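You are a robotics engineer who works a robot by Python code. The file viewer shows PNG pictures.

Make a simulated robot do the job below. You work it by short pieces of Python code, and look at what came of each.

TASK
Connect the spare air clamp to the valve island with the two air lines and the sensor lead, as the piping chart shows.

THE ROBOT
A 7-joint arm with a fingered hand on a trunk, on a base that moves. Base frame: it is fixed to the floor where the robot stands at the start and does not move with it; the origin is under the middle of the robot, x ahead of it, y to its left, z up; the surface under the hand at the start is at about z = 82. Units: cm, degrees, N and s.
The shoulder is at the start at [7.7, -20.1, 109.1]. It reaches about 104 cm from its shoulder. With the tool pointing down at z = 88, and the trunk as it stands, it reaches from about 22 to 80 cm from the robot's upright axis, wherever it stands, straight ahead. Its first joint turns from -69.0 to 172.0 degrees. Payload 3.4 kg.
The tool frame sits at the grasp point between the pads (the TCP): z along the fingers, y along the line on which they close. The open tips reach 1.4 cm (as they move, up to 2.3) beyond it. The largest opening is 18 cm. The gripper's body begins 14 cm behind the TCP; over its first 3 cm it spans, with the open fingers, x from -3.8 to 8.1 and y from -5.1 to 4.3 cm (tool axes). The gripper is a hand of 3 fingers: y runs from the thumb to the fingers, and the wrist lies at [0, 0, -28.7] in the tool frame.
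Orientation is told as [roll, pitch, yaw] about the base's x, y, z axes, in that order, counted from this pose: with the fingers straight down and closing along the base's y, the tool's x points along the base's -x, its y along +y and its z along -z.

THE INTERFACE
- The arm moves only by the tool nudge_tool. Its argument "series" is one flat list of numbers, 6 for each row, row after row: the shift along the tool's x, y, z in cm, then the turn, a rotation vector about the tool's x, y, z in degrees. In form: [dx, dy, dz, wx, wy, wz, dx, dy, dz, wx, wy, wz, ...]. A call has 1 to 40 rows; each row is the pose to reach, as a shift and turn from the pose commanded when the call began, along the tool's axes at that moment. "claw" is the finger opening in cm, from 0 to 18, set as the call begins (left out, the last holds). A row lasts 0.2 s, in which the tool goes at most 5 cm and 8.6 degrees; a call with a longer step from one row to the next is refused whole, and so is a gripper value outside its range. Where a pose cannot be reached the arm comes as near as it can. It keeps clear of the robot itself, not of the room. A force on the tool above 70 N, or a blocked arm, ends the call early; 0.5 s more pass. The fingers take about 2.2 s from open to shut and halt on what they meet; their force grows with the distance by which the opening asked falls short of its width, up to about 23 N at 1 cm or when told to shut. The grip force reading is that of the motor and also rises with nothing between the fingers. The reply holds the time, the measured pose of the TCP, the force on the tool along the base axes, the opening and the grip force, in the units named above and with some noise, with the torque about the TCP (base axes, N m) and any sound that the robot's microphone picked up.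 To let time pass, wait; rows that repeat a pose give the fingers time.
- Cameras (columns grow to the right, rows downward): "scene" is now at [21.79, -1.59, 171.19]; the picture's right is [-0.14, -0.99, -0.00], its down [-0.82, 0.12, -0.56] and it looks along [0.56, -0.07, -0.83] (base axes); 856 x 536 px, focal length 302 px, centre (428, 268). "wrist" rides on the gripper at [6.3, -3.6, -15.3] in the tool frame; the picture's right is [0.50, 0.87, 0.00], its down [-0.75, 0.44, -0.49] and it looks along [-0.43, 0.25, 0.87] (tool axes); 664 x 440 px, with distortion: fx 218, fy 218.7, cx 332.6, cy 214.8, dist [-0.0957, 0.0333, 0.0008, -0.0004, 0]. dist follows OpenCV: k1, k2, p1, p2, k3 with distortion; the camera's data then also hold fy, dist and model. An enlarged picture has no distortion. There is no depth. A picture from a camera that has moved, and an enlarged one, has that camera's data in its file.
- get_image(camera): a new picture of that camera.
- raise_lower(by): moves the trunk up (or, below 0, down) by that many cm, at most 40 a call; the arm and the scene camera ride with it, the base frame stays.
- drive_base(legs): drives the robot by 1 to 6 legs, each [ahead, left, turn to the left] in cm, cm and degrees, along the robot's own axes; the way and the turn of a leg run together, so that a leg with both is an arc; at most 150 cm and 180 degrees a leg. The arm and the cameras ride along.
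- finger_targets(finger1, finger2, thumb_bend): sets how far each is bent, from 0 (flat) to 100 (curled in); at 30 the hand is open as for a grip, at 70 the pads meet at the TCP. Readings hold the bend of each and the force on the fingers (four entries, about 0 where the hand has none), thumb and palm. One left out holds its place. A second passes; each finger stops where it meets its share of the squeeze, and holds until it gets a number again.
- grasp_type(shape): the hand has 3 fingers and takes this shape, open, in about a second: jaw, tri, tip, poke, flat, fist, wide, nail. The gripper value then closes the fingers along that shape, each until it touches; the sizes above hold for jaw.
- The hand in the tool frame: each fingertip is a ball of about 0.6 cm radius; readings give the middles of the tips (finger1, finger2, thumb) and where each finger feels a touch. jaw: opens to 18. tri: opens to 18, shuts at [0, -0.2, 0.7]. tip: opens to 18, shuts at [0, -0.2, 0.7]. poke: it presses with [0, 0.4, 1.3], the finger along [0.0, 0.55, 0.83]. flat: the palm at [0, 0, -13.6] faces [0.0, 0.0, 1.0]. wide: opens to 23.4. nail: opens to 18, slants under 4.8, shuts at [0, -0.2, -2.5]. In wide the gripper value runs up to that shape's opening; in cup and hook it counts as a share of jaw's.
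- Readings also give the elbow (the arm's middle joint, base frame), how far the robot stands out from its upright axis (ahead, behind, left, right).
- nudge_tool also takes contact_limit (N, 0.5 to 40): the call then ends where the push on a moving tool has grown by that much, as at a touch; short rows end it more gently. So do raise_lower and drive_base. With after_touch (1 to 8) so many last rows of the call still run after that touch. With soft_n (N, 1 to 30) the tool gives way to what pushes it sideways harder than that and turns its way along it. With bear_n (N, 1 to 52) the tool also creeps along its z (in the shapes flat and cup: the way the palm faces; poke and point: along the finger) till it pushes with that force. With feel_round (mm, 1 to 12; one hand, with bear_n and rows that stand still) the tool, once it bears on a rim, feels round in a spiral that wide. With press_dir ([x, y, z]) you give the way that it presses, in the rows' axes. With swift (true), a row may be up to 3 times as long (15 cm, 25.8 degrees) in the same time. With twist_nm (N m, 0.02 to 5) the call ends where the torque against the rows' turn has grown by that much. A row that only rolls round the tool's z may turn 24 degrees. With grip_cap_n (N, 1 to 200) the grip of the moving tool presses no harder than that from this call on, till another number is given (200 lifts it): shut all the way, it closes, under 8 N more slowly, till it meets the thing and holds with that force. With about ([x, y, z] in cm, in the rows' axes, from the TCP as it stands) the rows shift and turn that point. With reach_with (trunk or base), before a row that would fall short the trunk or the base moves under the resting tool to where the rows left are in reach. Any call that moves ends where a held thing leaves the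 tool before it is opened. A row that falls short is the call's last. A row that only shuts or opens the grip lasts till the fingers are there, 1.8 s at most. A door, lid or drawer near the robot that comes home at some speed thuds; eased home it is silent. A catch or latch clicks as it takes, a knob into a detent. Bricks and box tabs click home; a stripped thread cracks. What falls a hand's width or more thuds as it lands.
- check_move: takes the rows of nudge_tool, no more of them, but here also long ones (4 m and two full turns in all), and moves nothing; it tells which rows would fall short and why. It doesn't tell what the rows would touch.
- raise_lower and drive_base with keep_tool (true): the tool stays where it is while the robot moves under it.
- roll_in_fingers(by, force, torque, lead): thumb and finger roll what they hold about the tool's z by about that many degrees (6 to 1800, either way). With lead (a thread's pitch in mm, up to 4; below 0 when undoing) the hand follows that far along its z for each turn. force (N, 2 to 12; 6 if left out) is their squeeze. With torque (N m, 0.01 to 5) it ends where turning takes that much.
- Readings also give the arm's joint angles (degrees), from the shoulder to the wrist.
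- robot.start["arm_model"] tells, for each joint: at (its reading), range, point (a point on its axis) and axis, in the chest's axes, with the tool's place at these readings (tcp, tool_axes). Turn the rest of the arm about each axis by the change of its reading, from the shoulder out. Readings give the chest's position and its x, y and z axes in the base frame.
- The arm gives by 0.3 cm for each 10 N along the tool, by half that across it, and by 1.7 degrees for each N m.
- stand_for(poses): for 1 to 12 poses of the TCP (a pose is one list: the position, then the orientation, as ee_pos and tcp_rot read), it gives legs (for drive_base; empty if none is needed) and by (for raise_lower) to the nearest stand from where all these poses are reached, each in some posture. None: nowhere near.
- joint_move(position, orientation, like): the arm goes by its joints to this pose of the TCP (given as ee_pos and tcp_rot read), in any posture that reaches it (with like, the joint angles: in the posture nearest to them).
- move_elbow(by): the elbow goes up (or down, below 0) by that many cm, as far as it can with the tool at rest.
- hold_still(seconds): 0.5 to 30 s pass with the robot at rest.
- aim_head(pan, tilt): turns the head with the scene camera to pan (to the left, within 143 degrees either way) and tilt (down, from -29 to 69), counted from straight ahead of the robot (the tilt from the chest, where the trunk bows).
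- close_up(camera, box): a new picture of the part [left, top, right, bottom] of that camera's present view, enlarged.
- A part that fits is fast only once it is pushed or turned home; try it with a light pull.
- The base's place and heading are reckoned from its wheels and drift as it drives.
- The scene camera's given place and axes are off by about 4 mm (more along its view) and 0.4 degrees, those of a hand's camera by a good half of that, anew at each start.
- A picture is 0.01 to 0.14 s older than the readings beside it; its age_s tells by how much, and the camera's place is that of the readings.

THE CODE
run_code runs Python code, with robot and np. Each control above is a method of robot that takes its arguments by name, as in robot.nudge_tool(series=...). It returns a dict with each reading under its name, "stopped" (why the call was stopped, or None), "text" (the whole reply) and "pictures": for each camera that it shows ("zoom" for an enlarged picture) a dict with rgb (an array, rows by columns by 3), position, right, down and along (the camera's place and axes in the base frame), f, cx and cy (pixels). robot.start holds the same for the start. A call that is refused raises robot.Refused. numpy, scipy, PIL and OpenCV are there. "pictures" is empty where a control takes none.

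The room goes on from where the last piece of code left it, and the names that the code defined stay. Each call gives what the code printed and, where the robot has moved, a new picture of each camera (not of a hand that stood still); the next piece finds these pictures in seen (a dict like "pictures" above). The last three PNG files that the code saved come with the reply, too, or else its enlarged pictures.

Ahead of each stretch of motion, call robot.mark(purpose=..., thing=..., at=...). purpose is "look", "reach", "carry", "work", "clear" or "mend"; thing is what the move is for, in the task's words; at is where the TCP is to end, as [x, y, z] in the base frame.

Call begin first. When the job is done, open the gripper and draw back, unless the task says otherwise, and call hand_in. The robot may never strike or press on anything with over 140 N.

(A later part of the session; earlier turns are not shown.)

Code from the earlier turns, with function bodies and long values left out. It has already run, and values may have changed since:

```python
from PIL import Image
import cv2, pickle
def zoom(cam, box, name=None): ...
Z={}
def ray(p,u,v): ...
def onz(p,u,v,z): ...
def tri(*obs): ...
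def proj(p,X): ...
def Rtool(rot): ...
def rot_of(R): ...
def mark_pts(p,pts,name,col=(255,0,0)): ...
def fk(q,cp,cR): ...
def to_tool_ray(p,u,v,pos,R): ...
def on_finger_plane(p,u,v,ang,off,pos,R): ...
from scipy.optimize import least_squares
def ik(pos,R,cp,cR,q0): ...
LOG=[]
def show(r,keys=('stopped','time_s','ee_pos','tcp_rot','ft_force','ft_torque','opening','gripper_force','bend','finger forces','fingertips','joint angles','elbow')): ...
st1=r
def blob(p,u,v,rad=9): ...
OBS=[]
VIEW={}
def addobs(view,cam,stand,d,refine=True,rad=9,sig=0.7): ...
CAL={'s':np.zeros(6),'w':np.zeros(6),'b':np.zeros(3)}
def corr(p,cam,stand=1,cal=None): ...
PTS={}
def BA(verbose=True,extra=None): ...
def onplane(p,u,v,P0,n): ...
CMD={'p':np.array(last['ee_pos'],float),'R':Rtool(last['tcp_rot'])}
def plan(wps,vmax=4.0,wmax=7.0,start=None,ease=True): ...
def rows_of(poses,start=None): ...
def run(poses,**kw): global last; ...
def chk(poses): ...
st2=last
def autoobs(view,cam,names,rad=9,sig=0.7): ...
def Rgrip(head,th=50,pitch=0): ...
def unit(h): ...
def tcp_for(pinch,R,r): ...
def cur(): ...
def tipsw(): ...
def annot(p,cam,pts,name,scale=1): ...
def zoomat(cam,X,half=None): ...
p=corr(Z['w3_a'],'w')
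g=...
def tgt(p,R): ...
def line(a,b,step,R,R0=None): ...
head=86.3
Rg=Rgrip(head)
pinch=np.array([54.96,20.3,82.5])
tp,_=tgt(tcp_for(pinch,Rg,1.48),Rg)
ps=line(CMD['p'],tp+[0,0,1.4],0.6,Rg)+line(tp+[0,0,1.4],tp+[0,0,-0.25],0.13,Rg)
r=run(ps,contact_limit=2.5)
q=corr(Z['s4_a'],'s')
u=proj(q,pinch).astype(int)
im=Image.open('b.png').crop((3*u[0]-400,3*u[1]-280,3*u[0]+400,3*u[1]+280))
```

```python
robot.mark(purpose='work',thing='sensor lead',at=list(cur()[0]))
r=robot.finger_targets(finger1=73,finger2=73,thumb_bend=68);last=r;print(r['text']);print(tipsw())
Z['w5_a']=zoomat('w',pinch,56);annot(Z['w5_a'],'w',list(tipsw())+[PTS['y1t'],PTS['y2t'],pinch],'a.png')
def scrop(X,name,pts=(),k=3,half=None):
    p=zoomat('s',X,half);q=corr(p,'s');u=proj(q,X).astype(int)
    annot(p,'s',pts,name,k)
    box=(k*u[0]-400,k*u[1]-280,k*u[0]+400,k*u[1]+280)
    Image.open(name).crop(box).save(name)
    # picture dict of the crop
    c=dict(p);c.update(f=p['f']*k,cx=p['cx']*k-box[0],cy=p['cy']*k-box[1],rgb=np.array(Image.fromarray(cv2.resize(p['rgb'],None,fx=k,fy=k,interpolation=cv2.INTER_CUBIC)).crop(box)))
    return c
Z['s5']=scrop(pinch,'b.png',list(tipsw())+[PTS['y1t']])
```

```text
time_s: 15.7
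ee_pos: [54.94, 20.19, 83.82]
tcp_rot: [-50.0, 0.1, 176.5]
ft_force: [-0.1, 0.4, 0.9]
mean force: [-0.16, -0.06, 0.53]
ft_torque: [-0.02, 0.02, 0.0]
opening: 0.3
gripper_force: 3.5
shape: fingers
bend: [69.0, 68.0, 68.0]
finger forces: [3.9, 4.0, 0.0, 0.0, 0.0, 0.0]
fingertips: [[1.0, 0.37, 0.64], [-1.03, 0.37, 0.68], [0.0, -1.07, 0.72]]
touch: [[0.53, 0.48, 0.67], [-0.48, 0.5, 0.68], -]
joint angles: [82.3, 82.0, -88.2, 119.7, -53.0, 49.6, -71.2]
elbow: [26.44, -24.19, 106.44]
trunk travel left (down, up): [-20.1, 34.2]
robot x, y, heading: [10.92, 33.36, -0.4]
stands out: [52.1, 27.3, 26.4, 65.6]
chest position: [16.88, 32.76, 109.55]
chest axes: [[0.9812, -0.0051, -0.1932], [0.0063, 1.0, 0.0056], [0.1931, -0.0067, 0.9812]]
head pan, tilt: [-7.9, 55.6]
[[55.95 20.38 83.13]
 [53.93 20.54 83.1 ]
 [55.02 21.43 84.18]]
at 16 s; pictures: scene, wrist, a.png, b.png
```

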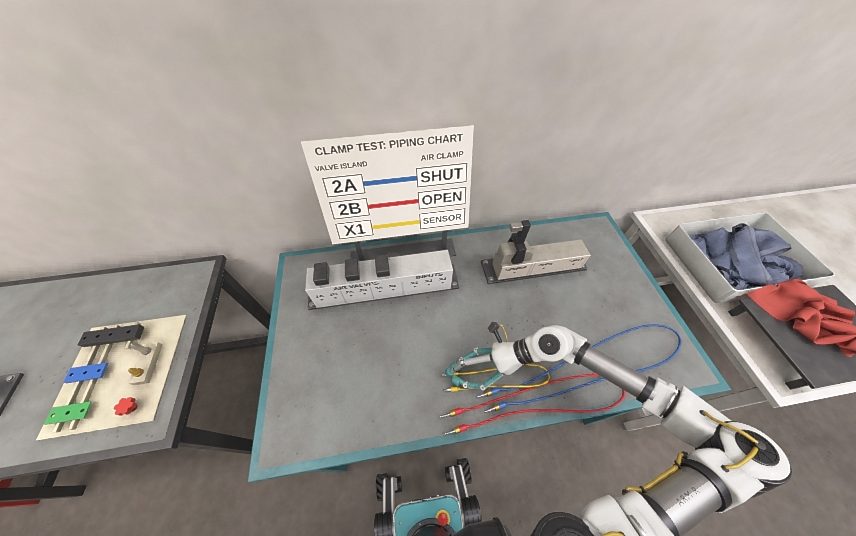

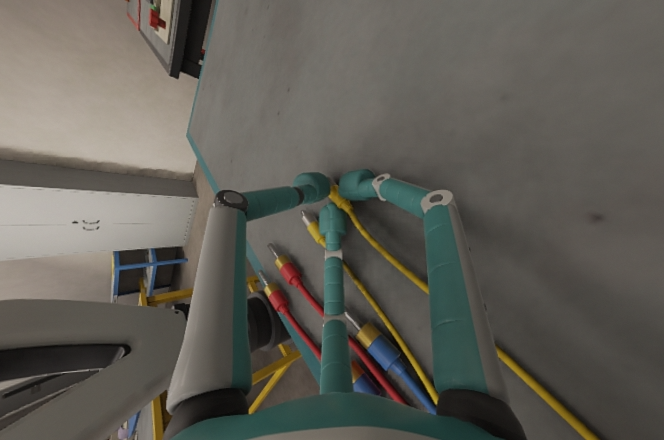

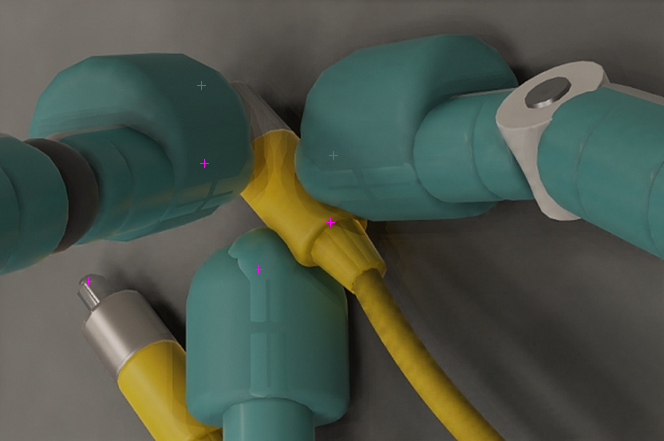

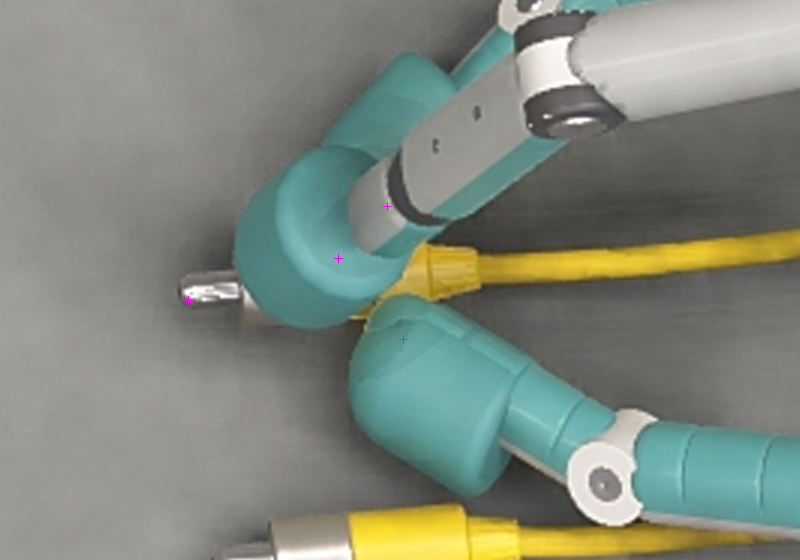

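```python
r=robot.finger_targets(finger1=82,finger2=82);last=r;print(r['text']);print(tipsw())
Z['w5_a']=zoomat('w',pinch,56);annot(Z['w5_a'],'w',list(tipsw())+[PTS['y1t'],PTS['y2t'],pinch],'a.png')
Z['s5']=scrop(pinch,'b.png',list(tipsw())+[PTS['y1t']])
```

```text
time_s: 16.6
ee_pos: [54.95, 20.19, 83.82]
tcp_rot: [-50.0, 0.1, 176.5]
ft_force: [-0.7, 0.0, -0.1]
mean force: [0.06, 0.0, 0.25]
ft_torque: [0.0, -0.01, -0.01]
opening: 0.02
gripper_force: 8.0
shape: fingers
bend: [70.0, 70.0, 68.0]
finger forces: [7.4, 6.9, 0.0, 0.0, 1.4, 0.1]
fingertips: [[0.91, 0.06, 0.45], [-0.9, 0.08, 0.51], [0.0, -1.07, 0.72]]
touch: [[0.5, 0.15, 0.65], [-0.63, 0.22, 0.63], [0.08, -0.8, 1.0]]
joint angles: [82.3, 82.0, -88.2, 119.7, -53.0, 49.6, -71.2]
elbow: [26.44, -24.19, 106.44]
trunk travel left (down, up): [-20.1, 34.2]
robot x, y, heading: [10.93, 33.36, -0.4]
stands out: [52.1, 27.3, 26.3, 65.6]
chest position: [16.88, 32.76, 109.55]
chest axes: [[0.9812, -0.0051, -0.1932], [0.0063, 1.0, 0.0056], [0.1931, -0.0067, 0.9811]]
head pan, tilt: [-7.9, 55.6]
[[55.88 20.44 83.49]
 [54.07 20.58 83.43]
 [55.03 21.43 84.18]]
at 17 s; pictures: scene, wrist, a.png, b.png
```

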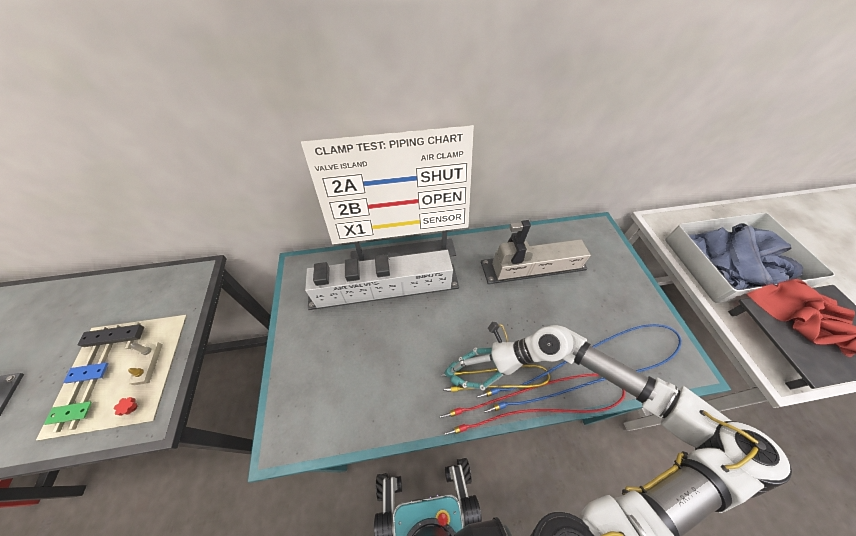

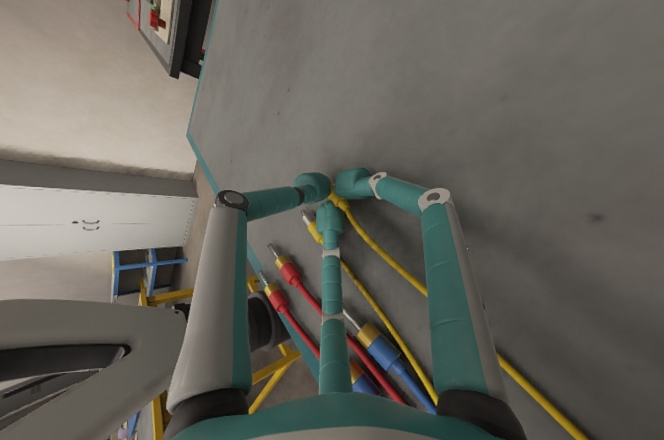

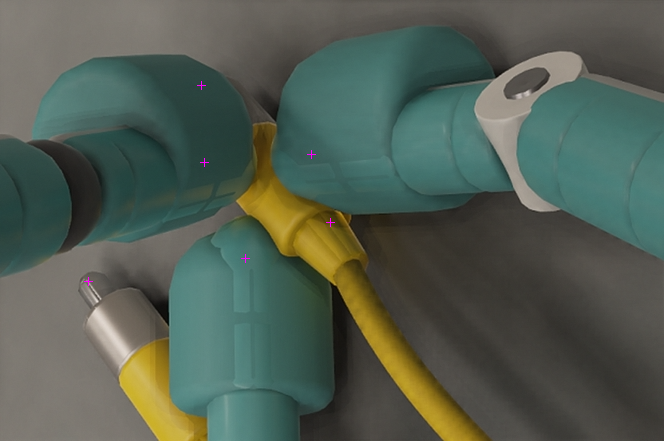

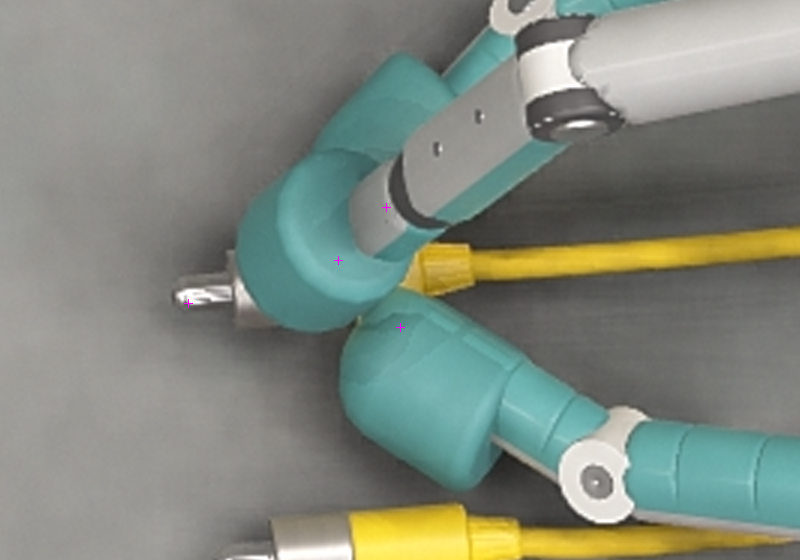

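```python
robot.mark(purpose='carry',thing='sensor lead',at=[80,-5.2,88.6])
ps=plan([(CMD['p']+[0.3,-0.5,2],Rgrip(86.3)),(CMD['p']+[1.5,-2,5.5],Rgrip(80))],vmax=1.6)
r=run(ps);show(r);print(r.get('touch'))
def views(tag,X=None):
    p,R=cur();X=p+R@np.array([0,0,1.2]) if X is None else X
    Z['w'+tag]=zoomat('w',X,56);annot(Z['w'+tag],'w',[],'a.png')
    Z['s'+tag]=scrop(X,'b.png')
    POSE[tag]=(p,R)
POSE={}
views('6')
```

```text
stopped : None
time_s : 18.2
ee_pos : [56.56, 18.19, 89.23]
tcp_rot : [-49.8, -0.4, 169.6]
ft_force : [1.0, -0.8, 0.1]
ft_torque : [0.01, 0.0, 0.02]
opening : 0.02
gripper_force : 7.9
bend : [70.0, 69.0, 68.0]
finger forces : [7.4, 6.9, 0.1, 0.1, 1.5, 0.1]
fingertips : [[0.91, 0.06, 0.45], [-0.9, 0.08, 0.51], [0.04, -1.12, 0.71]]
joint angles : [86.3, 85.6, -83.4, 121.1, -52.8, 52.4, -61.3]
elbow : [24.23, -25.12, 107.81]
[[0.55, 0.27, 0.61], [-0.65, 0.15, 0.59], [-0.04, -0.65, 1.02]]
at 18 s; pictures: scene, wrist, a.png, b.png
```

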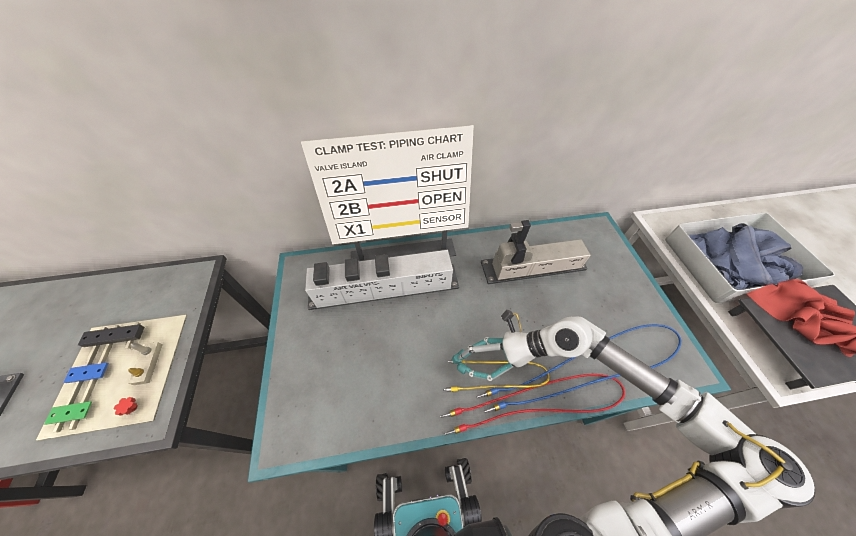

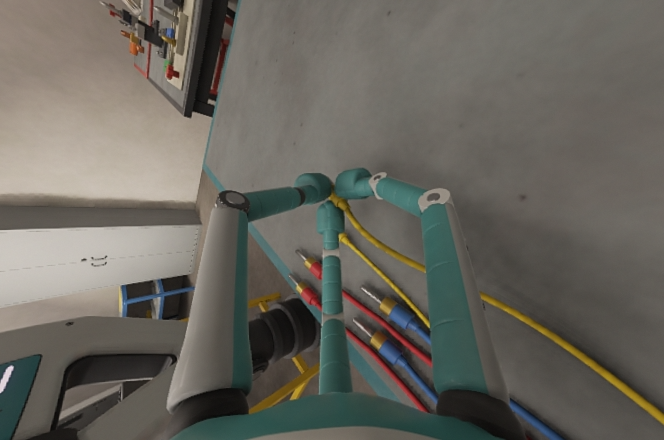

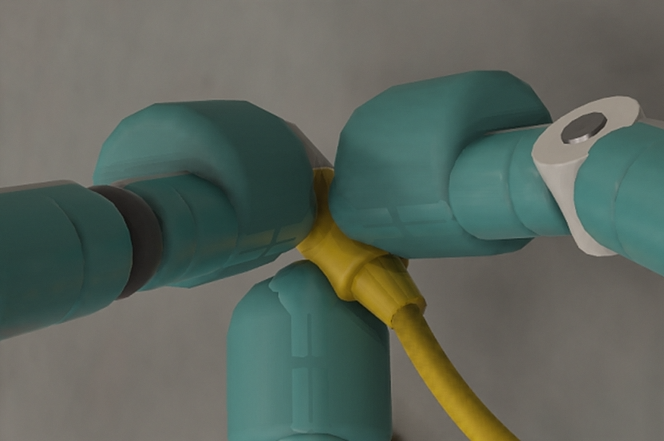

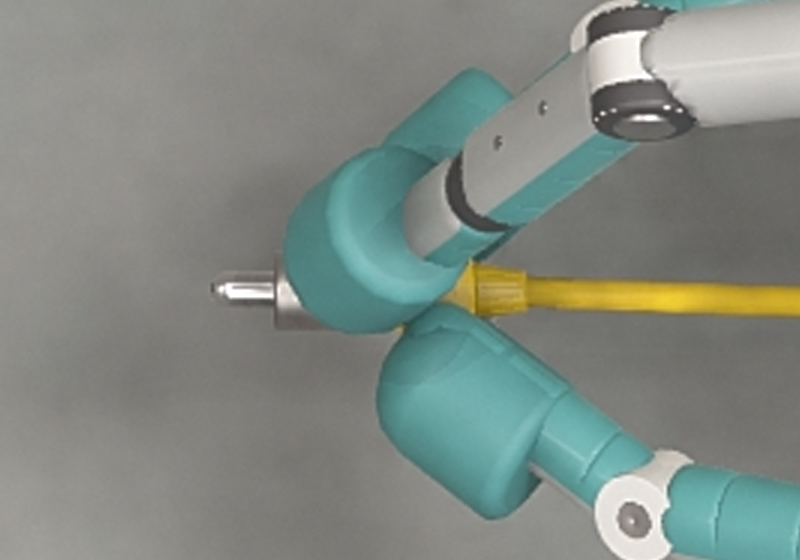

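```python
MODEL={'y':[(0.1,0.2),(0.96,0.25),(0.96,0.6),(2.16,0.6),(2.16,0.63),(3.96,0.63),(3.96,0.42),(4.76,0.33)],
       'a':[(0.15,0.25),(3.0,0.3),(3.0,0.84),(4.25,0.84),(4.25,0.86),(6.0,0.86),(6.0,0.55),(6.8,0.43)]}
def tooldir(pitch,yaw,th=50):
    # plug axis in tool frame: pitch up, yaw left relative to the nominal horizontal axis
    R=Rgrip(0,th);d=np.array([np.cos(np.radians(pitch))*np.cos(np.radians(yaw)),np.cos(np.radians(pitch))*np.sin(np.radians(yaw)),np.sin(np.radians(pitch))])
    return R.T@d
def fitplug(obs,x0,prior=None):
    """obs: (view, cam, tag, s, u, v, sigma_cm). x: tip (tool frame), pitch, yaw"""
    def f(x):
        d=tooldir(x[3],x[4]);res=[]
        for view,cam,tag,s,u,v,sg in obs:
            p,R=POSE[tag];q=corr(Z[view],cam);X=p+R@(x[:3]-s*d)
            res+=list((proj(q,X)-(u+.5,v+.5))*((X-q['position'])@q['along'])/q['f']/sg)
        if prior: res+=list(prior(x,d))
        return np.array(res)
    s=least_squares(f,x0);print('fit',s.x,'res',s.fun.round(1))
    try: print('sd',np.sqrt(np.diag(np.linalg.inv(s.jac.T@s.jac))))
    except Exception: pass
    return s.x
def drawplug(view,cam,tip,d,kind,name,extra=()):
    q=corr(Z[view],cam);im=Z[view]['rgb'].copy()
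    a=np.cross(d,[0.1,0.2,1]);a/=np.linalg.norm(a);b=np.cross(d,a)
    for s,rr in MODEL[kind]:
        pts=np.array([proj(q,tip-s*d+rr*(np.cos(t)*a+np.sin(t)*b))-.5 for t in np.linspace(0,2*np.pi,40)])
        cv2.polylines(im,[np.round(pts*8).astype(np.int32)],False,(255,0,255),1,cv2.LINE_AA,3)
    for X in extra:
        u=proj(q,X)-.5;cv2.drawMarker(im,(int(round(u[0])),int(round(u[1]))),(0,255,0),cv2.MARKER_CROSS,11,1)
    Image.fromarray(im).save(name)
def drawheld(x,tag,kind,extra=()):
    p,R=POSE[tag];d=R@tooldir(x[3],x[4]);t=p+R@x[:3]
    drawplug('w'+tag,'w',t,d,kind,'a.png',extra);drawplug('s'+tag,'s',t,d,kind,'b.png',extra)
x0=np.r_[np.array([0,0.3,0.7])+3.2*tooldir(0,0),0,0]
obs=[('s6','s','6',0,211,288,.08),('s6','s','6',0.96,277,291,.08),('s6','s','6',4.76,527,292,.08),
     ('w6','w','6',4.76,407,311,.04),('w6','w','6',3.96,371,270,.05)]
xy=fitplug(obs,x0);drawheld(xy,'6','y')
```

```text
fit [-0.24 -1.94  3.36  1.3   2.08] res [-0.2  0.1 -0.7 -0.5 -0.3 -0.8  0.1 -0.2 -0.   1.3]
sd [0.13 0.31 0.26 5.38 1.7 ]
at 18 s; pictures: a.png, b.png
```

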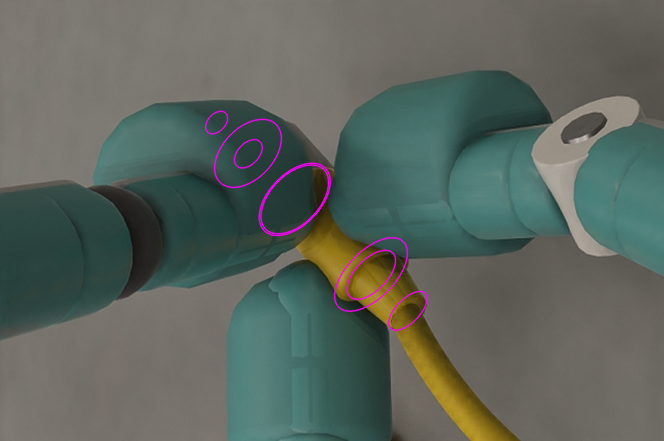

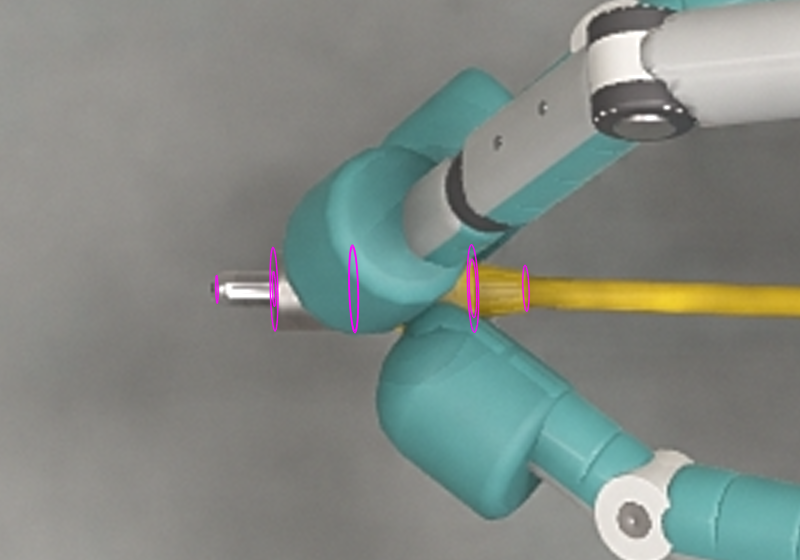

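```python
def crop(p,box,k,gain=1.0):
    c=dict(p);im=Image.fromarray(p['rgb']).crop(box).resize(((box[2]-box[0])*k,(box[3]-box[1])*k),Image.BICUBIC)
    c.update(f=p['f']*k,cx=(p['cx']-box[0])*k,cy=(p['cy']-box[1])*k,rgb=np.clip(np.array(im)*gain,0,255).astype(np.uint8));return c
Z['w6c']=crop(Z['w6'],(240,90,480,360),3,1.7);Image.fromarray(Z['w6c']['rgb']).save('a.png')
```

```text
at 18 s; pictures: a.png
```

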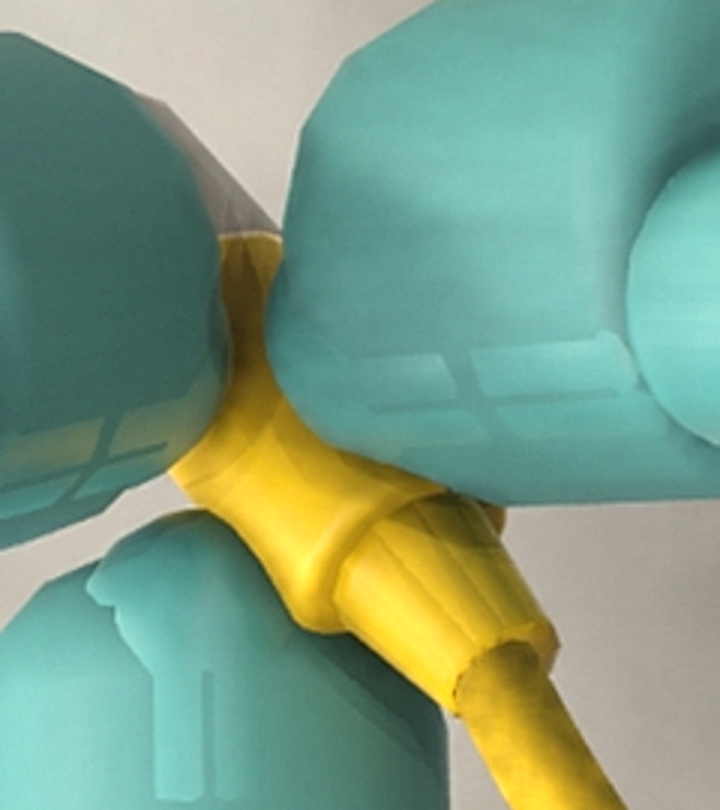

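```python
def fitplug(obs,edges,x0,prior=None,soff=0.12):
    """obs: (view,cam,tag,s,u,v,sig); edges: (view,cam,tag,radius,u,v,sig). scene views get a small common offset"""
    tags=sorted({o[2] for o in obs+edges if o[1]=='s'})
    Q={o[0]:corr(Z[o[0]],o[1]) for o in obs+edges}
    def f(x):
        d=tooldir(x[3],x[4]);res=[]
        def geo(view,cam,tag):
            p,R=POSE[tag];q=Q[view]
            if cam=='s':
                i=tags.index(tag);p=p+x[5+2*i]*q['right']+x[6+2*i]*q['down']
            return p+R@x[:3],R@d,q
        for view,cam,tag,s,u,v,sg in obs:
            t,dw,q=geo(view,cam,tag);X=t-s*dw
            res+=list((proj(q,X)-(u+.5,v+.5))*((X-q['position'])@q['along'])/q['f']/sg)
        for view,cam,tag,rad,u,v,sg in edges:
            t,dw,q=geo(view,cam,tag);o,e=ray(q,u+.5,v+.5);n=np.cross(e,dw);n/=np.linalg.norm(n)
            res.append((abs((t-o)@n)-rad)/sg)
        res+=list(x[5:]/soff)
        if prior: res+=list(prior(x,d))
        return np.array(res)
    s=least_squares(f,np.r_[x0[:5],np.zeros(2*len(tags))]);print('fit',s.x,'\nres',s.fun.round(1))
    try: print('sd',np.sqrt(np.diag(np.linalg.inv(s.jac.T@s.jac)))[:5])
    except Exception: pass
    return s.x[:5]
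def centred(xm,s):
    return lambda x,d:[((x[:3]-s*d)[0]-xm)/0.05]
obs=[('s6','s','6',0,211,288,.04),('s6','s','6',0.96,277,291,.03),('s6','s','6',4.76,527,292,.03),('w6c','w','6',4.76,503,672,.03)]
edges=[('w6c','w','6',.6,165,103,.02),('w6c','w','6',.6,275,228,.02),('w6c','w','6',.63,172,473,.02),('w6c','w','6',.63,195,503,.02),('w6c','w','6',.63,296,618,.02),('w6c','w','6',.63,505,512,.03)]
xy=fitplug(obs,edges,xy,prior=centred(0,3.2));drawheld(xy,'6','y')
d=tooldir(*xy[3:]);print('pinch s',(xy[:3]-[0,.07,.48])@d,'thumb s',(xy[:3]-[0,-1.1,.72])@d)
```

```text
fit [-0.12 -1.6   3.66 -2.94  0.09  0.06 -0.01] 
res [ 0.2  0.6 -0.9 -0.5  0.6  0.   0.7 -0.4 -1.  -1.8 -2.1 -1.7 -2.5 -5.6  0.5 -0.1 -2.4]
sd [0.04 0.06 0.09 0.9  0.36]
pinch s 3.5447839027430903 thumb s 2.6482188052347375
at 18 s; pictures: a.png, b.png
```

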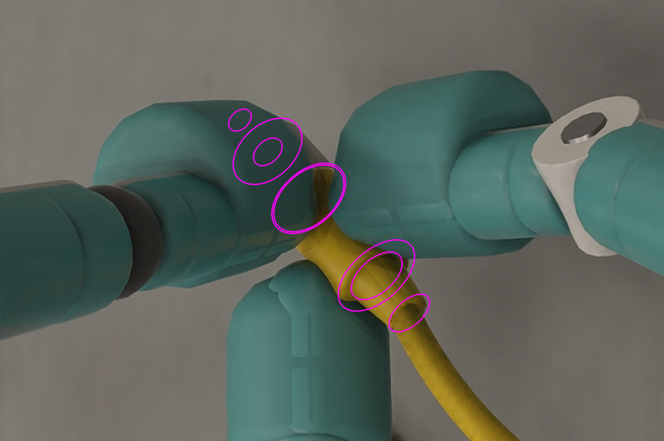

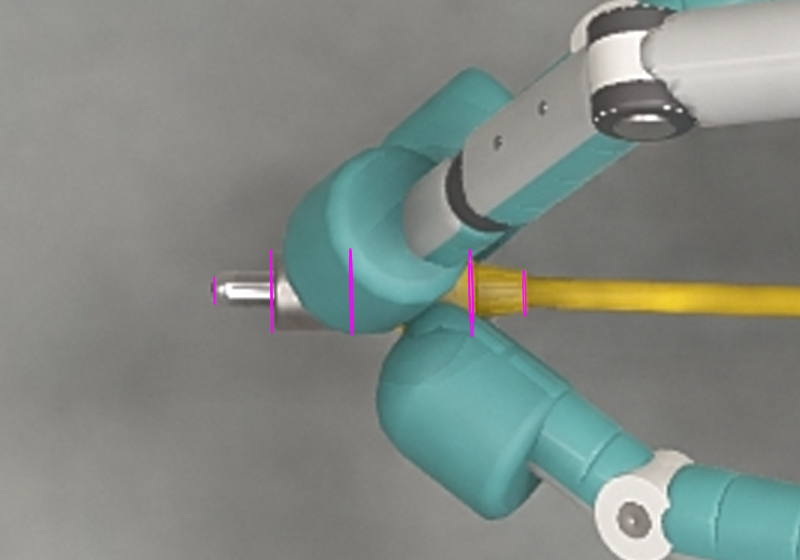

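```python
MODEL['y']=[(0.1,0.2),(0.96,0.24),(0.96,0.57),(2.16,0.57),(2.16,0.59),(3.96,0.59),(3.96,0.42),(4.76,0.31)]
edges=[(a,b,c,.57 if r_<.62 else .59,u,v,s) for a,b,c,r_,u,v,s in edges]
xy=fitplug(obs,edges,xy,prior=centred(0,3.4))
FH=0.5;NF=unit(FH)
def pose_for(tip,x,head=FH):
    R=Rgrip(head-x[4],50-x[3])
    return np.array(tip,float)-R@x[:3],R
pp,Rp=pose_for(PTS['SENSOR']-1.5*NF,xy);print(pp,Rp@tooldir(*xy[3:]))
ps=plan([([65,14.5,90],Rgrip(60,51)),([72,6,90],Rgrip(30,52)),(pp+[-1.5,0.7,0.2],Rgrip(4,53)),(pp,Rp)],vmax=3,wmax=6)
print(len(ps));chk(ps)
robot.mark(purpose='carry',thing='sensor lead',at=list(pp))
r=run(ps);show(r);print(r.get('touch'))
p,R=cur();views('7',p+R@xy[:3])
```

```text
fit [-0.07 -1.61  3.56 -3.78 -0.2  -0.01  0.06] 
res [ 0.2  0.5 -0.9 -0.5  0.7  0.  -0.1  0.1 -0.3 -0.5 -0.6 -0.3 -1.6 -3.6 -0.1  0.5 -1.7]
sd [0.04 0.06 0.09 0.89 0.36]
[77.1  -5.3  88.66] [ 1.    0.01 -0.  ]
16
every row is in reach
fingertips at the last pose, as now bent (base frame): [[77.4, -6.3, 88.3], [77.4, -4.5, 88.2], [78.2, -5.4, 89.0]]
stopped : None
time_s : 21.9
ee_pos : [76.93, -5.28, 88.52]
tcp_rot : [-53.8, 0.4, 90.4]
ft_force : [-0.5, -0.1, 0.6]
ft_torque : [-0.01, -0.01, 0.05]
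opening : 0.02
gripper_force : 7.3
bend : [70.0, 70.0, 68.0]
finger forces : [6.9, 6.8, 0.0, 0.1, 1.0, 0.1]
fingertips : [[0.91, 0.06, 0.45], [-0.9, 0.08, 0.51], [0.04, -1.12, 0.71]]
joint angles : [87.8, 85.8, -75.3, 116.9, -124.3, 47.5, 43.1]
elbow : [23.88, -24.99, 108.58]
[[0.47, 0.16, 0.59], [-0.74, 0.2, 0.5], [-0.01, -0.55, 0.99]]
at 22 s; pictures: scene, wrist, a.png, b.png
```

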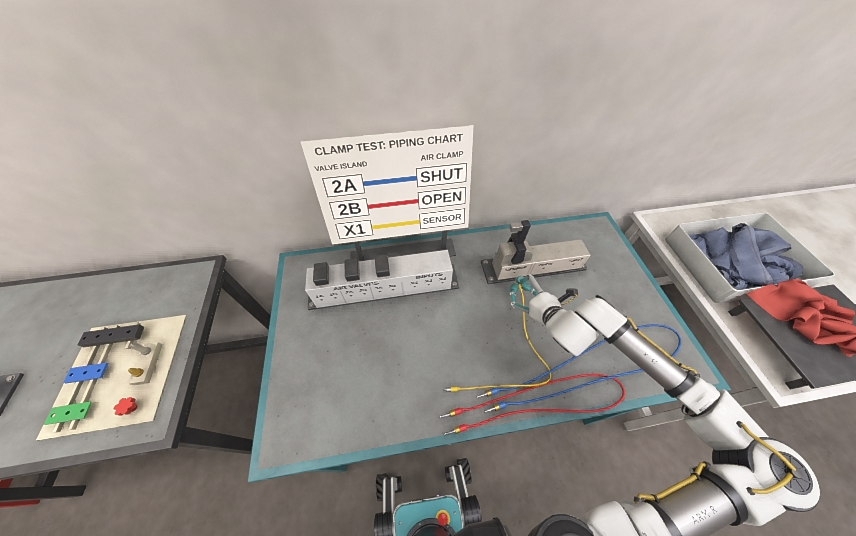

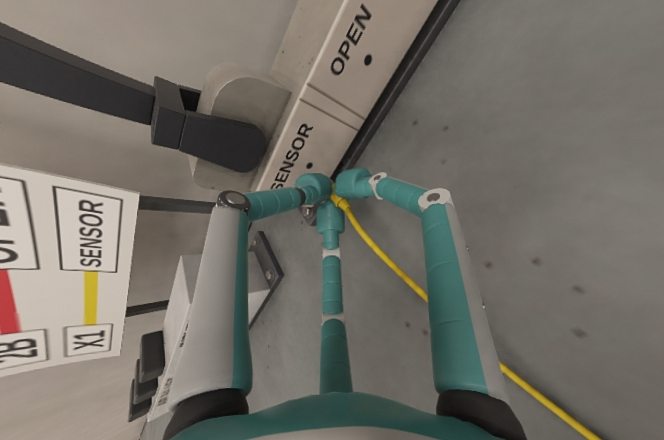

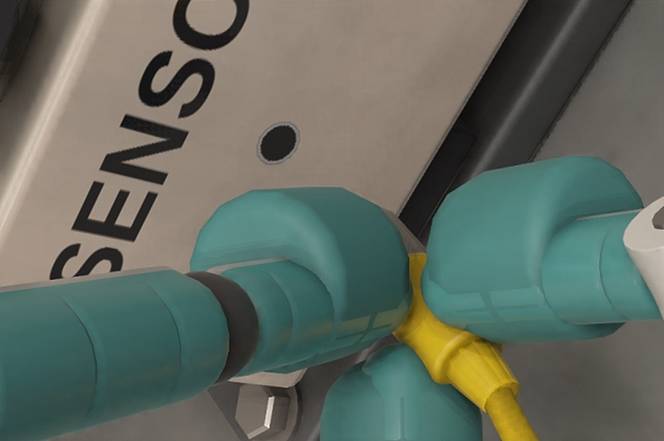

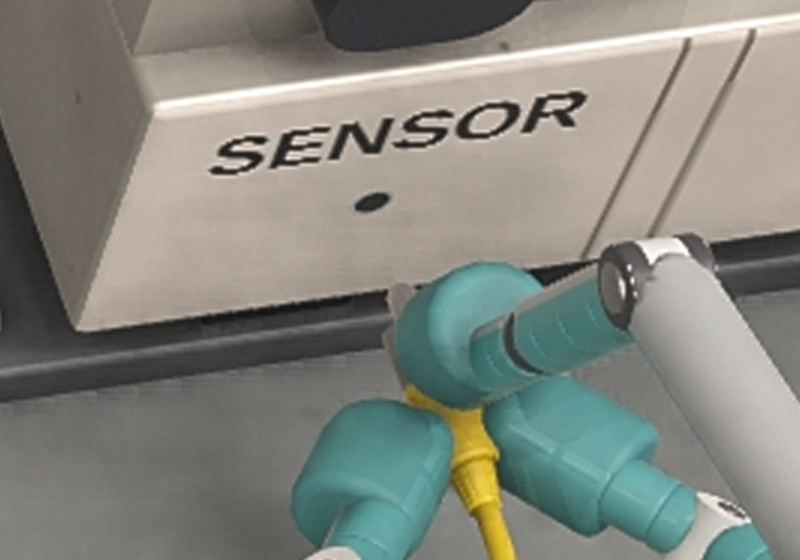

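```python
Z['w7c']=crop(Z['w7'],(320,175,560,441),3,1.6);Image.fromarray(Z['w7c']['rgb']).save('a.png')
Z['s7c']=crop(Z['s7'],(300,170,560,560),2,1.0);Image.fromarray(Z['s7c']['rgb']).save('b.png')
Z['w7o']=zoomat('w',PTS['OPEN'],56)
hw=blob(Z['w7'],278,143,32);hs=blob(Z['s7'],372,202,28);print(hw,hs)
print(proj(corr(Z['w7'],'w'),PTS['SENSOR']),proj(corr(Z['s7'],'s'),PTS['SENSOR']))
print(tri((corr(Z['w7'],'w'),hw[0]+.5,hw[1]+.5),(corr(Z['s7'],'s'),hs[0]+.5,hs[1]+.5)),PTS['SENSOR'])
u=proj(corr(Z['w7o'],'w'),PTS['OPEN']);print(u,blob(Z['w7o'],*u,40))
p,R=POSE['7'];d=R@tooldir(*xy[3:]);t=p+R@xy[:3];drawplug('w7','w',t,d,'y','c.png',[PTS['SENSOR']])
```

```text
(np.float64(277.88191686074094), np.float64(142.77268431664294)) (np.float64(371.894110273555), np.float64(202.05998044819282))
[277.66 164.03] [372.24 202.23]
(array([82.65, -5.33, 87.7 ]), [0.13, 0.13]) [82.43 -5.17 87.85]
[326.72 226.27] (np.float64(324.4066778643882), np.float64(207.10896966668273))
at 22 s; pictures: a.png, b.png, c.png
```

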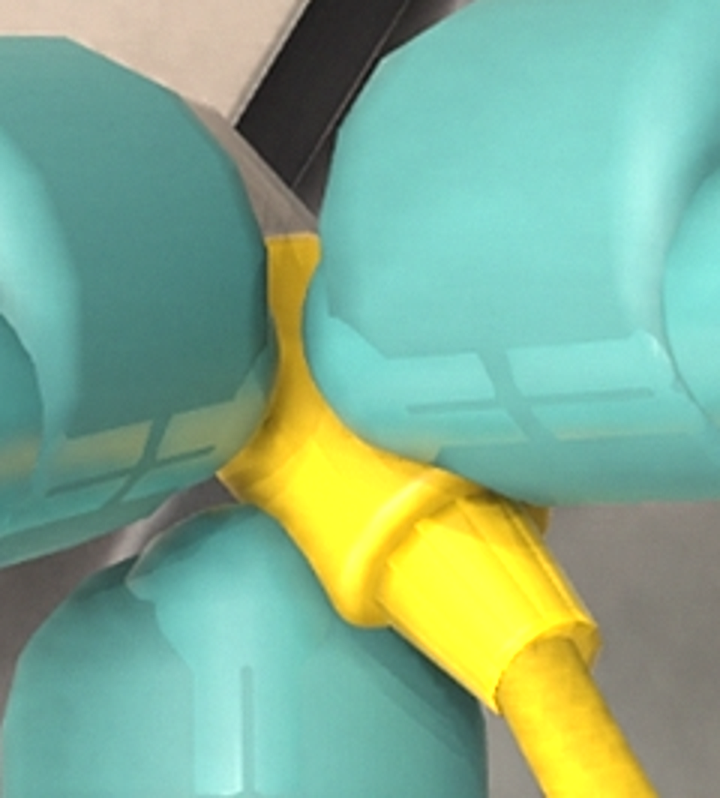

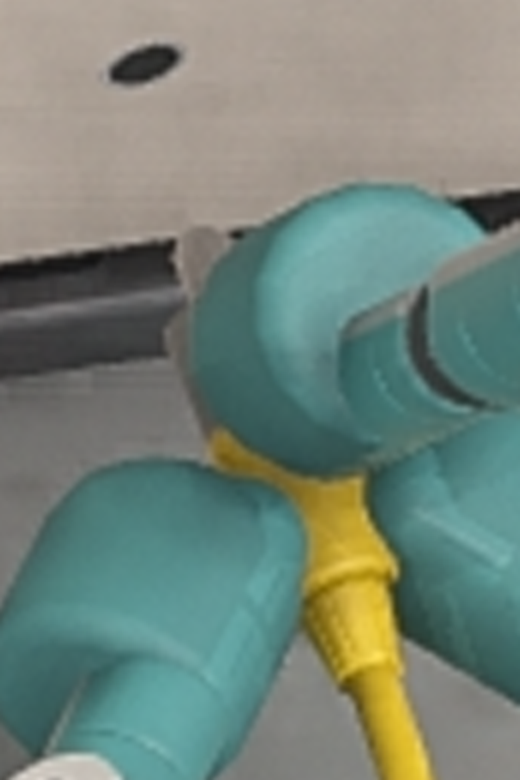

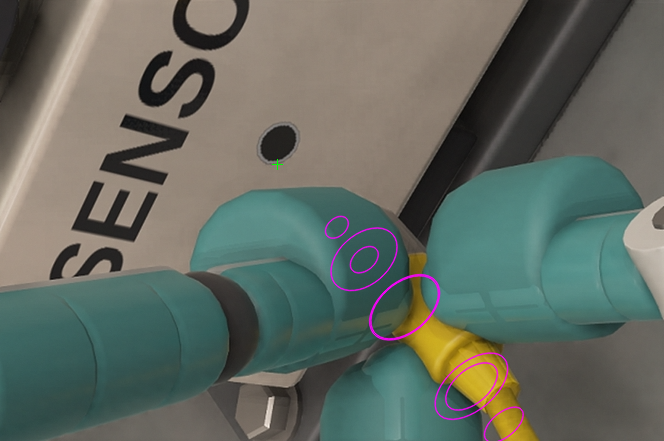

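```python
for tag in ['6','7']:
    p,R=POSE[tag];q=Z['w'+tag]
    print(tag,R.T@(q['position']-p),R.T@q['right']*100,R.T@q['down']*100,R.T@q['along']*100,q['f'],q['cx'],q['cy'],q['rgb'].shape)
q=seen['wrist'];p,R=POSE['7'];print(R.T@(q['position']-p),R.T@q['along']*100, q['age_s'])
print(Z['w7']['position'],q['position'])
print(proj(corr(q,'w'),PTS['SENSOR']),blob(q,310,165,6),proj(corr(q,'w'),PTS['OPEN']),blob(q,368,60,8))
```

```text
6 [  6.23  -3.6  -15.24] [50.17 86.49 -0.03] [-75.24  43.61 -49.37] [-42.7   24.8   86.96] 1275.3 320.0 345.5 (441, 664, 3)
7 [  6.45  -3.76 -15.02] [49.88 86.67 -0.07] [-75.43  43.36 -49.29] [-42.69  24.63  87.01] 1269.2 413.1 429.3 (441, 664, 3)
[  6.45  -3.76 -15.02] [-42.69  24.63  87.01] 0.043
[ 67.07 -11.72 100.47] [ 67.07 -11.72 100.47]
[309.46 169.35] (np.float64(309.02543390459556), np.float64(165.26008805443365)) [368.48  63.34] (np.float64(367.54339885064496), np.float64(59.58930427339977))
at 22 s; pictures: none, as the robot has not moved
```

```python
for nm,q,s in [('0',Z['w_all0'],robot.start),('1',Z['w_all1'],st1),('2',Z['w_all2'],st2),('3',Z['w3_a'],LOG[1]),('4',Z['w4_a'],LOG[2])]:
    p=np.array(s['ee_pos']);R=Rtool(s['tcp_rot']);print(nm,R.T@(q['position']-p),R.T@q['right']*100,R.T@q['along']*100)
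p,R=POSE['7'];d=R@tooldir(*xy[3:]);t=p+R@xy[:3];drawplug('s7c','s',t,d,'y','b.png',[PTS['SENSOR']])
for l in LOG:
    pp_,RR,_=fk(np.array(l['joint angles']),np.array(l['chest position']),np.array(l['chest axes']).T)
    print(np.array(l['ee_pos'])-pp_, l['robot x, y, heading'], l['chest position'])
print(last['text'])
```

```text
0 [  6.32  -3.68 -15.17] [50.12 86.53  0.1 ] [-42.73  24.65  86.99]
1 [  6.35  -3.67 -15.13] [50.   86.6   0.01] [-42.65  24.62  87.03]
2 [  6.37  -3.61 -15.21] [50.05 86.58  0.19] [-42.89  24.6   86.92]
3 [  6.38  -3.5  -15.31] [49.91 86.66  0.15] [-42.69  24.43  87.07]
4 [  6.3   -3.54 -15.26] [49.8  86.72 -0.02] [-42.64  24.5   87.08]
[ 0.45 -0.4  -0.26] [10.93, 33.36, -0.4] [16.89, 33.0, 109.7]
[ 0.24 -0.22 -0.46] [10.92, 33.36, -0.4] [16.88, 32.76, 109.55]
[ 0.29 -0.27 -0.39] [10.93, 33.36, -0.4] [16.85, 32.77, 109.55]
[ 0.49 -0.32 -0.47] [10.93, 33.36, -0.4] [16.85, 32.75, 109.55]
[ 0.21 -0.18 -0.66] [10.92, 33.36, -0.4] [16.88, 32.73, 109.55]
time_s: 21.9
ee_pos: [76.93, -5.28, 88.52]
tcp_rot: [-53.8, 0.4, 90.4]
ft_force: [-0.5, -0.1, 0.6]
ft_torque: [-0.01, -0.01, 0.05]
opening: 0.02
gripper_force: 7.3
shape: fingers
bend: [70.0, 70.0, 68.0]
finger forces: [6.9, 6.8, 0.0, 0.1, 1.0, 0.1]
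fingertips: [[0.91, 0.06, 0.45], [-0.9, 0.08, 0.51], [0.04, -1.12, 0.71]]
touch: [[0.47, 0.16, 0.59], [-0.74, 0.2, 0.5], [-0.01, -0.55, 0.99]]
joint angles: [87.8, 85.8, -75.3, 116.9, -124.3, 47.5, 43.1]
elbow: [23.88, -24.99, 108.58]
joints allow a turn about the tool's z of: [130.0, -210.0]
trunk travel left (down, up): [-20.1, 34.2]
robot x, y, heading: [10.92, 33.36, -0.4]
stands out: [68.5, 27.3, 26.3, 66.0]
chest position: [16.88, 32.73, 109.55]
chest axes: [[0.9812, -0.0052, -0.1932], [0.0064, 1.0, 0.0059], [0.1931, -0.007, 0.9811]]
head pan, tilt: [-7.9, 55.6]
at 22 s; pictures: b.png
```

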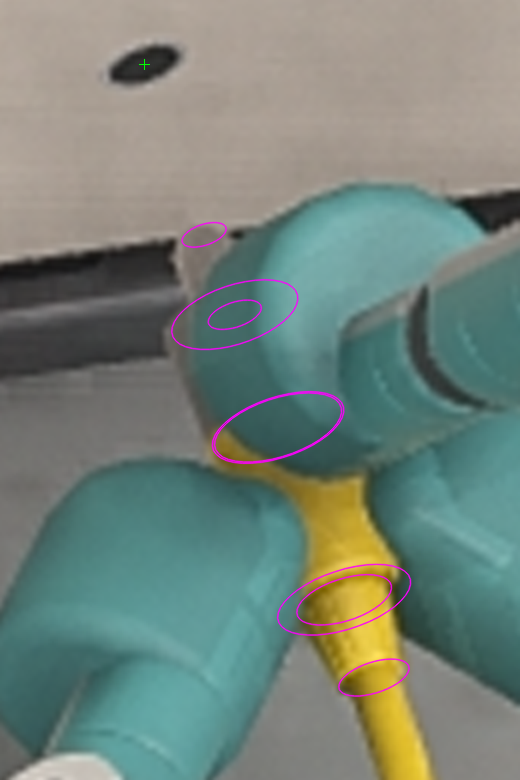

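```python
MR=np.array([[.5,.8660,0],[-.7530,.4347,-.4940],[-.4275,.2468,.8697]]).T
U,_,Vt=np.linalg.svd(MR);MR=U@Vt;MP=np.array([6.33,-3.62,-15.22])
def retie(q,p,R):
    q.setdefault('given',(q['position'],q['right'],q['down'],q['along']))
    A=R@MR;q.update(position=p+R@MP,right=A[:,0],down=A[:,1],along=A[:,2]);return q
addobs('w7','w',1,{'SENSOR':hw},refine=False,sig=2)
addobs('w7o','w',1,{'OPEN':(324.4,207.1)},refine=False,sig=2)
addobs('w4_a','w',1,{'y2t':(87,277)},refine=False,sig=3)
CAL0={k:v.copy() for k,v in CAL.items()};PTS0=dict(PTS)
BA(False);print('given poses',CAL,PTS['SENSOR'],PTS['X1'],PTS['y2t'])
def resid(views):
    return np.sqrt(np.mean([np.sum(((proj(corr(Z[v],*VIEW[v]),PTS[n])-(u+.5,w+.5))/s)**2) for n,v,u,w,s in OBS if v[0] in views and n in PTS]))
print(resid('w'),resid('s'))
def sp(s): return np.array(s['ee_pos'],float),Rtool(s['tcp_rot'])
for k in Z:
    if k[0]!='w': continue
    if k.startswith('w_all'): tag=k[5]
    elif k.startswith('w_'): tag='0'
    else: tag=k[1]
    ps_={'0':sp(robot.start),'1':sp(st1),'2':sp(st2),'3':sp(LOG[1]),'4':sp(LOG[2]),'5':sp(LOG[2]),'6':POSE['6'],'7':POSE['7']}[tag]
    retie(Z[k],*ps_)
BA();print(resid('w'),resid('s'))
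```

```text
given poses {'s': array([0.22, 0.  , 0.54, 0.24, 0.55, 0.38]), 'w': array([-0.19, -0.16, -0.43, -0.18, -0.01,  0.11]), 'b': array([-0.29, -0.51, -0.14])} [82.62 -5.42 87.92] [82.28 27.65 88.02] [51.18 23.95 82.56]
0.6424420734447239 0.3568431838626566
{'s': array([ 0.08, -0.31,  0.81, -0.05,  0.57,  0.31]), 'w': array([-0.26, -0.03, -0.24,  0.19,  0.14,  0.14]), 'b': array([-0.19, -0.52, -0.1 ])} rms 0.4008446544754298
1A [82.05 56.89 87.71] [0.3, 0.4, 0.2, 0.5]
1B [82.09 52.69 87.71] [0.3, 0.4, 0.2, 0.4]
2A [82.14 47.88 87.71] [0.3, 0.3, 0.2, 0.3, 0.0]
2B [82.18 43.68 87.7 ] [0.3, 0.3, 0.2, 0.2, 0.1]
3A [82.22 38.87 87.7 ] [0.2, 0.2, 0.2, 0.1, 0.0]
3B [82.26 34.67 87.68] [0.4, 0.3, 0.4, 0.3, 0.3, 1.1]
OPEN [ 82.61 -15.23  87.82] [1.0, 0.2, 0.9, 0.1, 0.3, 0.2]
SENSOR [82.53 -5.23 87.81] [0.7, 0.9, 0.1, 0.9, 0.3, 0.9]
SHUT [ 82.68 -25.7   87.87] [0.8, 0.4, 0.3]
X1 [82.33 27.77 87.68] [0.4, 0.2, 0.5, 0.2, 0.4]
X2 [82.37 23.25 87.69] [0.5, 0.1, 0.5, 0.1, 0.2]
X3 [82.4  18.74 87.71] [0.6, 0.3, 0.4, 0.4, 0.3]
arm [ 87.17  -3.98 107.73] [0.4, 0.5]
b1t [47.96 15.38 82.74] [0.4, 0.2, 0.3, 0.6, 0.6, 0.4, 0.5]
b2t [44.1  14.23 82.68] [0.3, 0.3, 0.2, 0.2, 0.6, 0.7, 0.1]
cBL [82.61 -0.32 84.51] [0.6, 0.7, 0.3]
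iBL [81.81 59.43 83.51] [0.5, 0.3, 0.4]
iBR [82.45 15.84 83.21] [0.5, 0.5]
iTL [82.15 59.63 94.15] [0.4, 0.3, 0.6]
iTR [82.54 15.81 94.15] [0.1, 0.1]
iTRb [90.41 15.95 94.02] [0.6, 0.6]
r1t [44.63 26.2  82.55] [0.6, 1.1, 0.0, 0.3, 0.8, 0.4, 0.4]
r2t [40.56 25.83 82.65] [0.7, 0.9, 0.4, 0.3, 0.6]
y1t [55.14 23.72 82.58] [0.5, 0.2, 0.6, 0.3, 0.7, 0.5, 0.5, 0.1]
y2t [51.15 24.03 82.53] [0.4, 0.5, 0.2, 0.4, 0.7, 0.4, 0.9, 0.7]
0.5428717065496274 0.39154518082457923
at 22 s; pictures: none, as the robot has not moved
```

```python
def fitjoint(obs,edges,hobs,H0,x0,prior=None,soff=0.12,hs=0.2,quiet=False):
    tags=sorted({o[2] for o in obs+edges+hobs if o[1]=='s'})
    Q={o[0]:corr(Z[o[0]],o[1]) for o in obs+edges+hobs}
    def f(x):
        d=tooldir(x[3],x[4]);res=[];H=x[5:8]
        def off(view,cam,tag):
            q=Q[view]
            if cam!='s': return 0
            i=tags.index(tag);return x[8+2*i]*q['right']+x[9+2*i]*q['down']
        def px(q,X,u,v,sg): return list((proj(q,X)-(u+.5,v+.5))*((X-q['position'])@q['along'])/q['f']/sg)
        for view,cam,tag,s,u,v,sg in obs:
            p,R=POSE[tag];res+=px(Q[view],p+R@(x[:3]-s*d)+off(view,cam,tag),u,v,sg)
        for view,cam,tag,rad,u,v,sg in edges:
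            p,R=POSE[tag];t=p+R@x[:3]+off(view,cam,tag);o,e=ray(Q[view],u+.5,v+.5);n=np.cross(e,R@d);n/=np.linalg.norm(n)
            res.append((abs((t-o)@n)-rad)/sg)
        for view,cam,tag,u,v,sg in hobs: res+=px(Q[view],H+off(view,cam,tag),u,v,sg)
        res+=list(x[8:]/soff)+list((H-H0)/hs)
        if prior: res+=list(prior(x,d))
        return np.array(res)
    s=least_squares(f,np.r_[x0[:5],H0,np.zeros(2*len(tags))],loss='soft_l1',f_scale=2)
    x=s.x;C=np.linalg.inv(s.jac.T@s.jac);p,R=cur()
    J=np.zeros((3,len(x)));J[:,:3]=-R;J[:,5:8]=np.eye(3)
    d=R@tooldir(x[3],x[4])
    if not quiet: print('fit',x,'\nres',s.fun.round(1))
    print('hole - tip',x[5:8]-(p+R@x[:3]),'sd',np.sqrt(np.diag(J@C@J.T)),'axis heading %.1f pitch %.1f'%(np.degrees(np.arctan2(d[1],d[0])),np.degrees(np.arcsin(d[2]))),'sd',np.sqrt(np.diag(C))[3:5])
    return x[:5],x[5:8]
obs7=[('w7c','w','7',4.76,547,668,.03),('s7c','s','7',0.05,200,232,.05),('s7c','s','7',4.76,372,674,.04)]
edges7=[('w7c','w','7',.57,215,112,.02),('w7c','w','7',.57,314,226,.02),('w7c','w','7',.59,219,475,.02),('w7c','w','7',.59,240,501,.02),('w7c','w','7',.59,338,612,.02),('w7c','w','7',.59,549,512,.04),
        ('s7c','s','7',.57,164,340,.03),('s7c','s','7',.57,205,440,.04),('s7c','s','7',.59,397,572,.03),('s7c','s','7',.24,174,255,.03)]
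hobs7=[('w7','w','7',*hw,.015),('s7','s','7',*hs,.02)]
xa,Ha=fitjoint(obs7,edges7,hobs7,PTS['SENSOR'],xy)
xb,Hb=fitjoint(obs7+obs,edges7+edges,hobs7,PTS['SENSOR'],xy)
drawheld(xb,'7','y',[Hb])
```

```text
fit [-0.08 -1.57  3.71 -3.97  0.01 82.52 -5.21 87.8   0.02 -0.03] 
res [-0.2 -0.2 -1.   0.2 -1.   0.9  0.2 -0.6 -0.1  0.  -1.1 -2.8  0.6 -0.1 -0.8 -0.1  0.1  0.1  0.1 -0.2  0.2 -0.2 -0.1  0.1 -0.1]
hole - tip [ 1.66 -0.03  0.2 ] sd [0.04 0.02 0.05] axis heading 0.4 pitch -0.2 sd [0.73 0.38]
fit [-0.08 -1.57  3.72 -4.08 -0.17 82.52 -5.21 87.79  0.06 -0.01  0.03 -0.03] 
res [-0.6  0.1 -0.9  0.3 -1.2  0.9  0.4  0.7 -0.7 -0.4  0.2 -0.1  0.3 -0.   0.3 -0.3 -0.5 -0.4 -1.7 -2.4  0.6 -0.1 -0.7  0.1 -0.1 -0.4  0.3  0.5 -0.7 -3.7  0.1
  0.1  0.1 -0.2  0.5 -0.1  0.3 -0.2 -0.   0.1 -0.1]
hole - tip [ 1.67 -0.03  0.2 ] sd [0.04 0.02 0.04] axis heading 0.2 pitch -0.3 sd [0.57 0.27]
at 22 s; pictures: a.png, b.png
```

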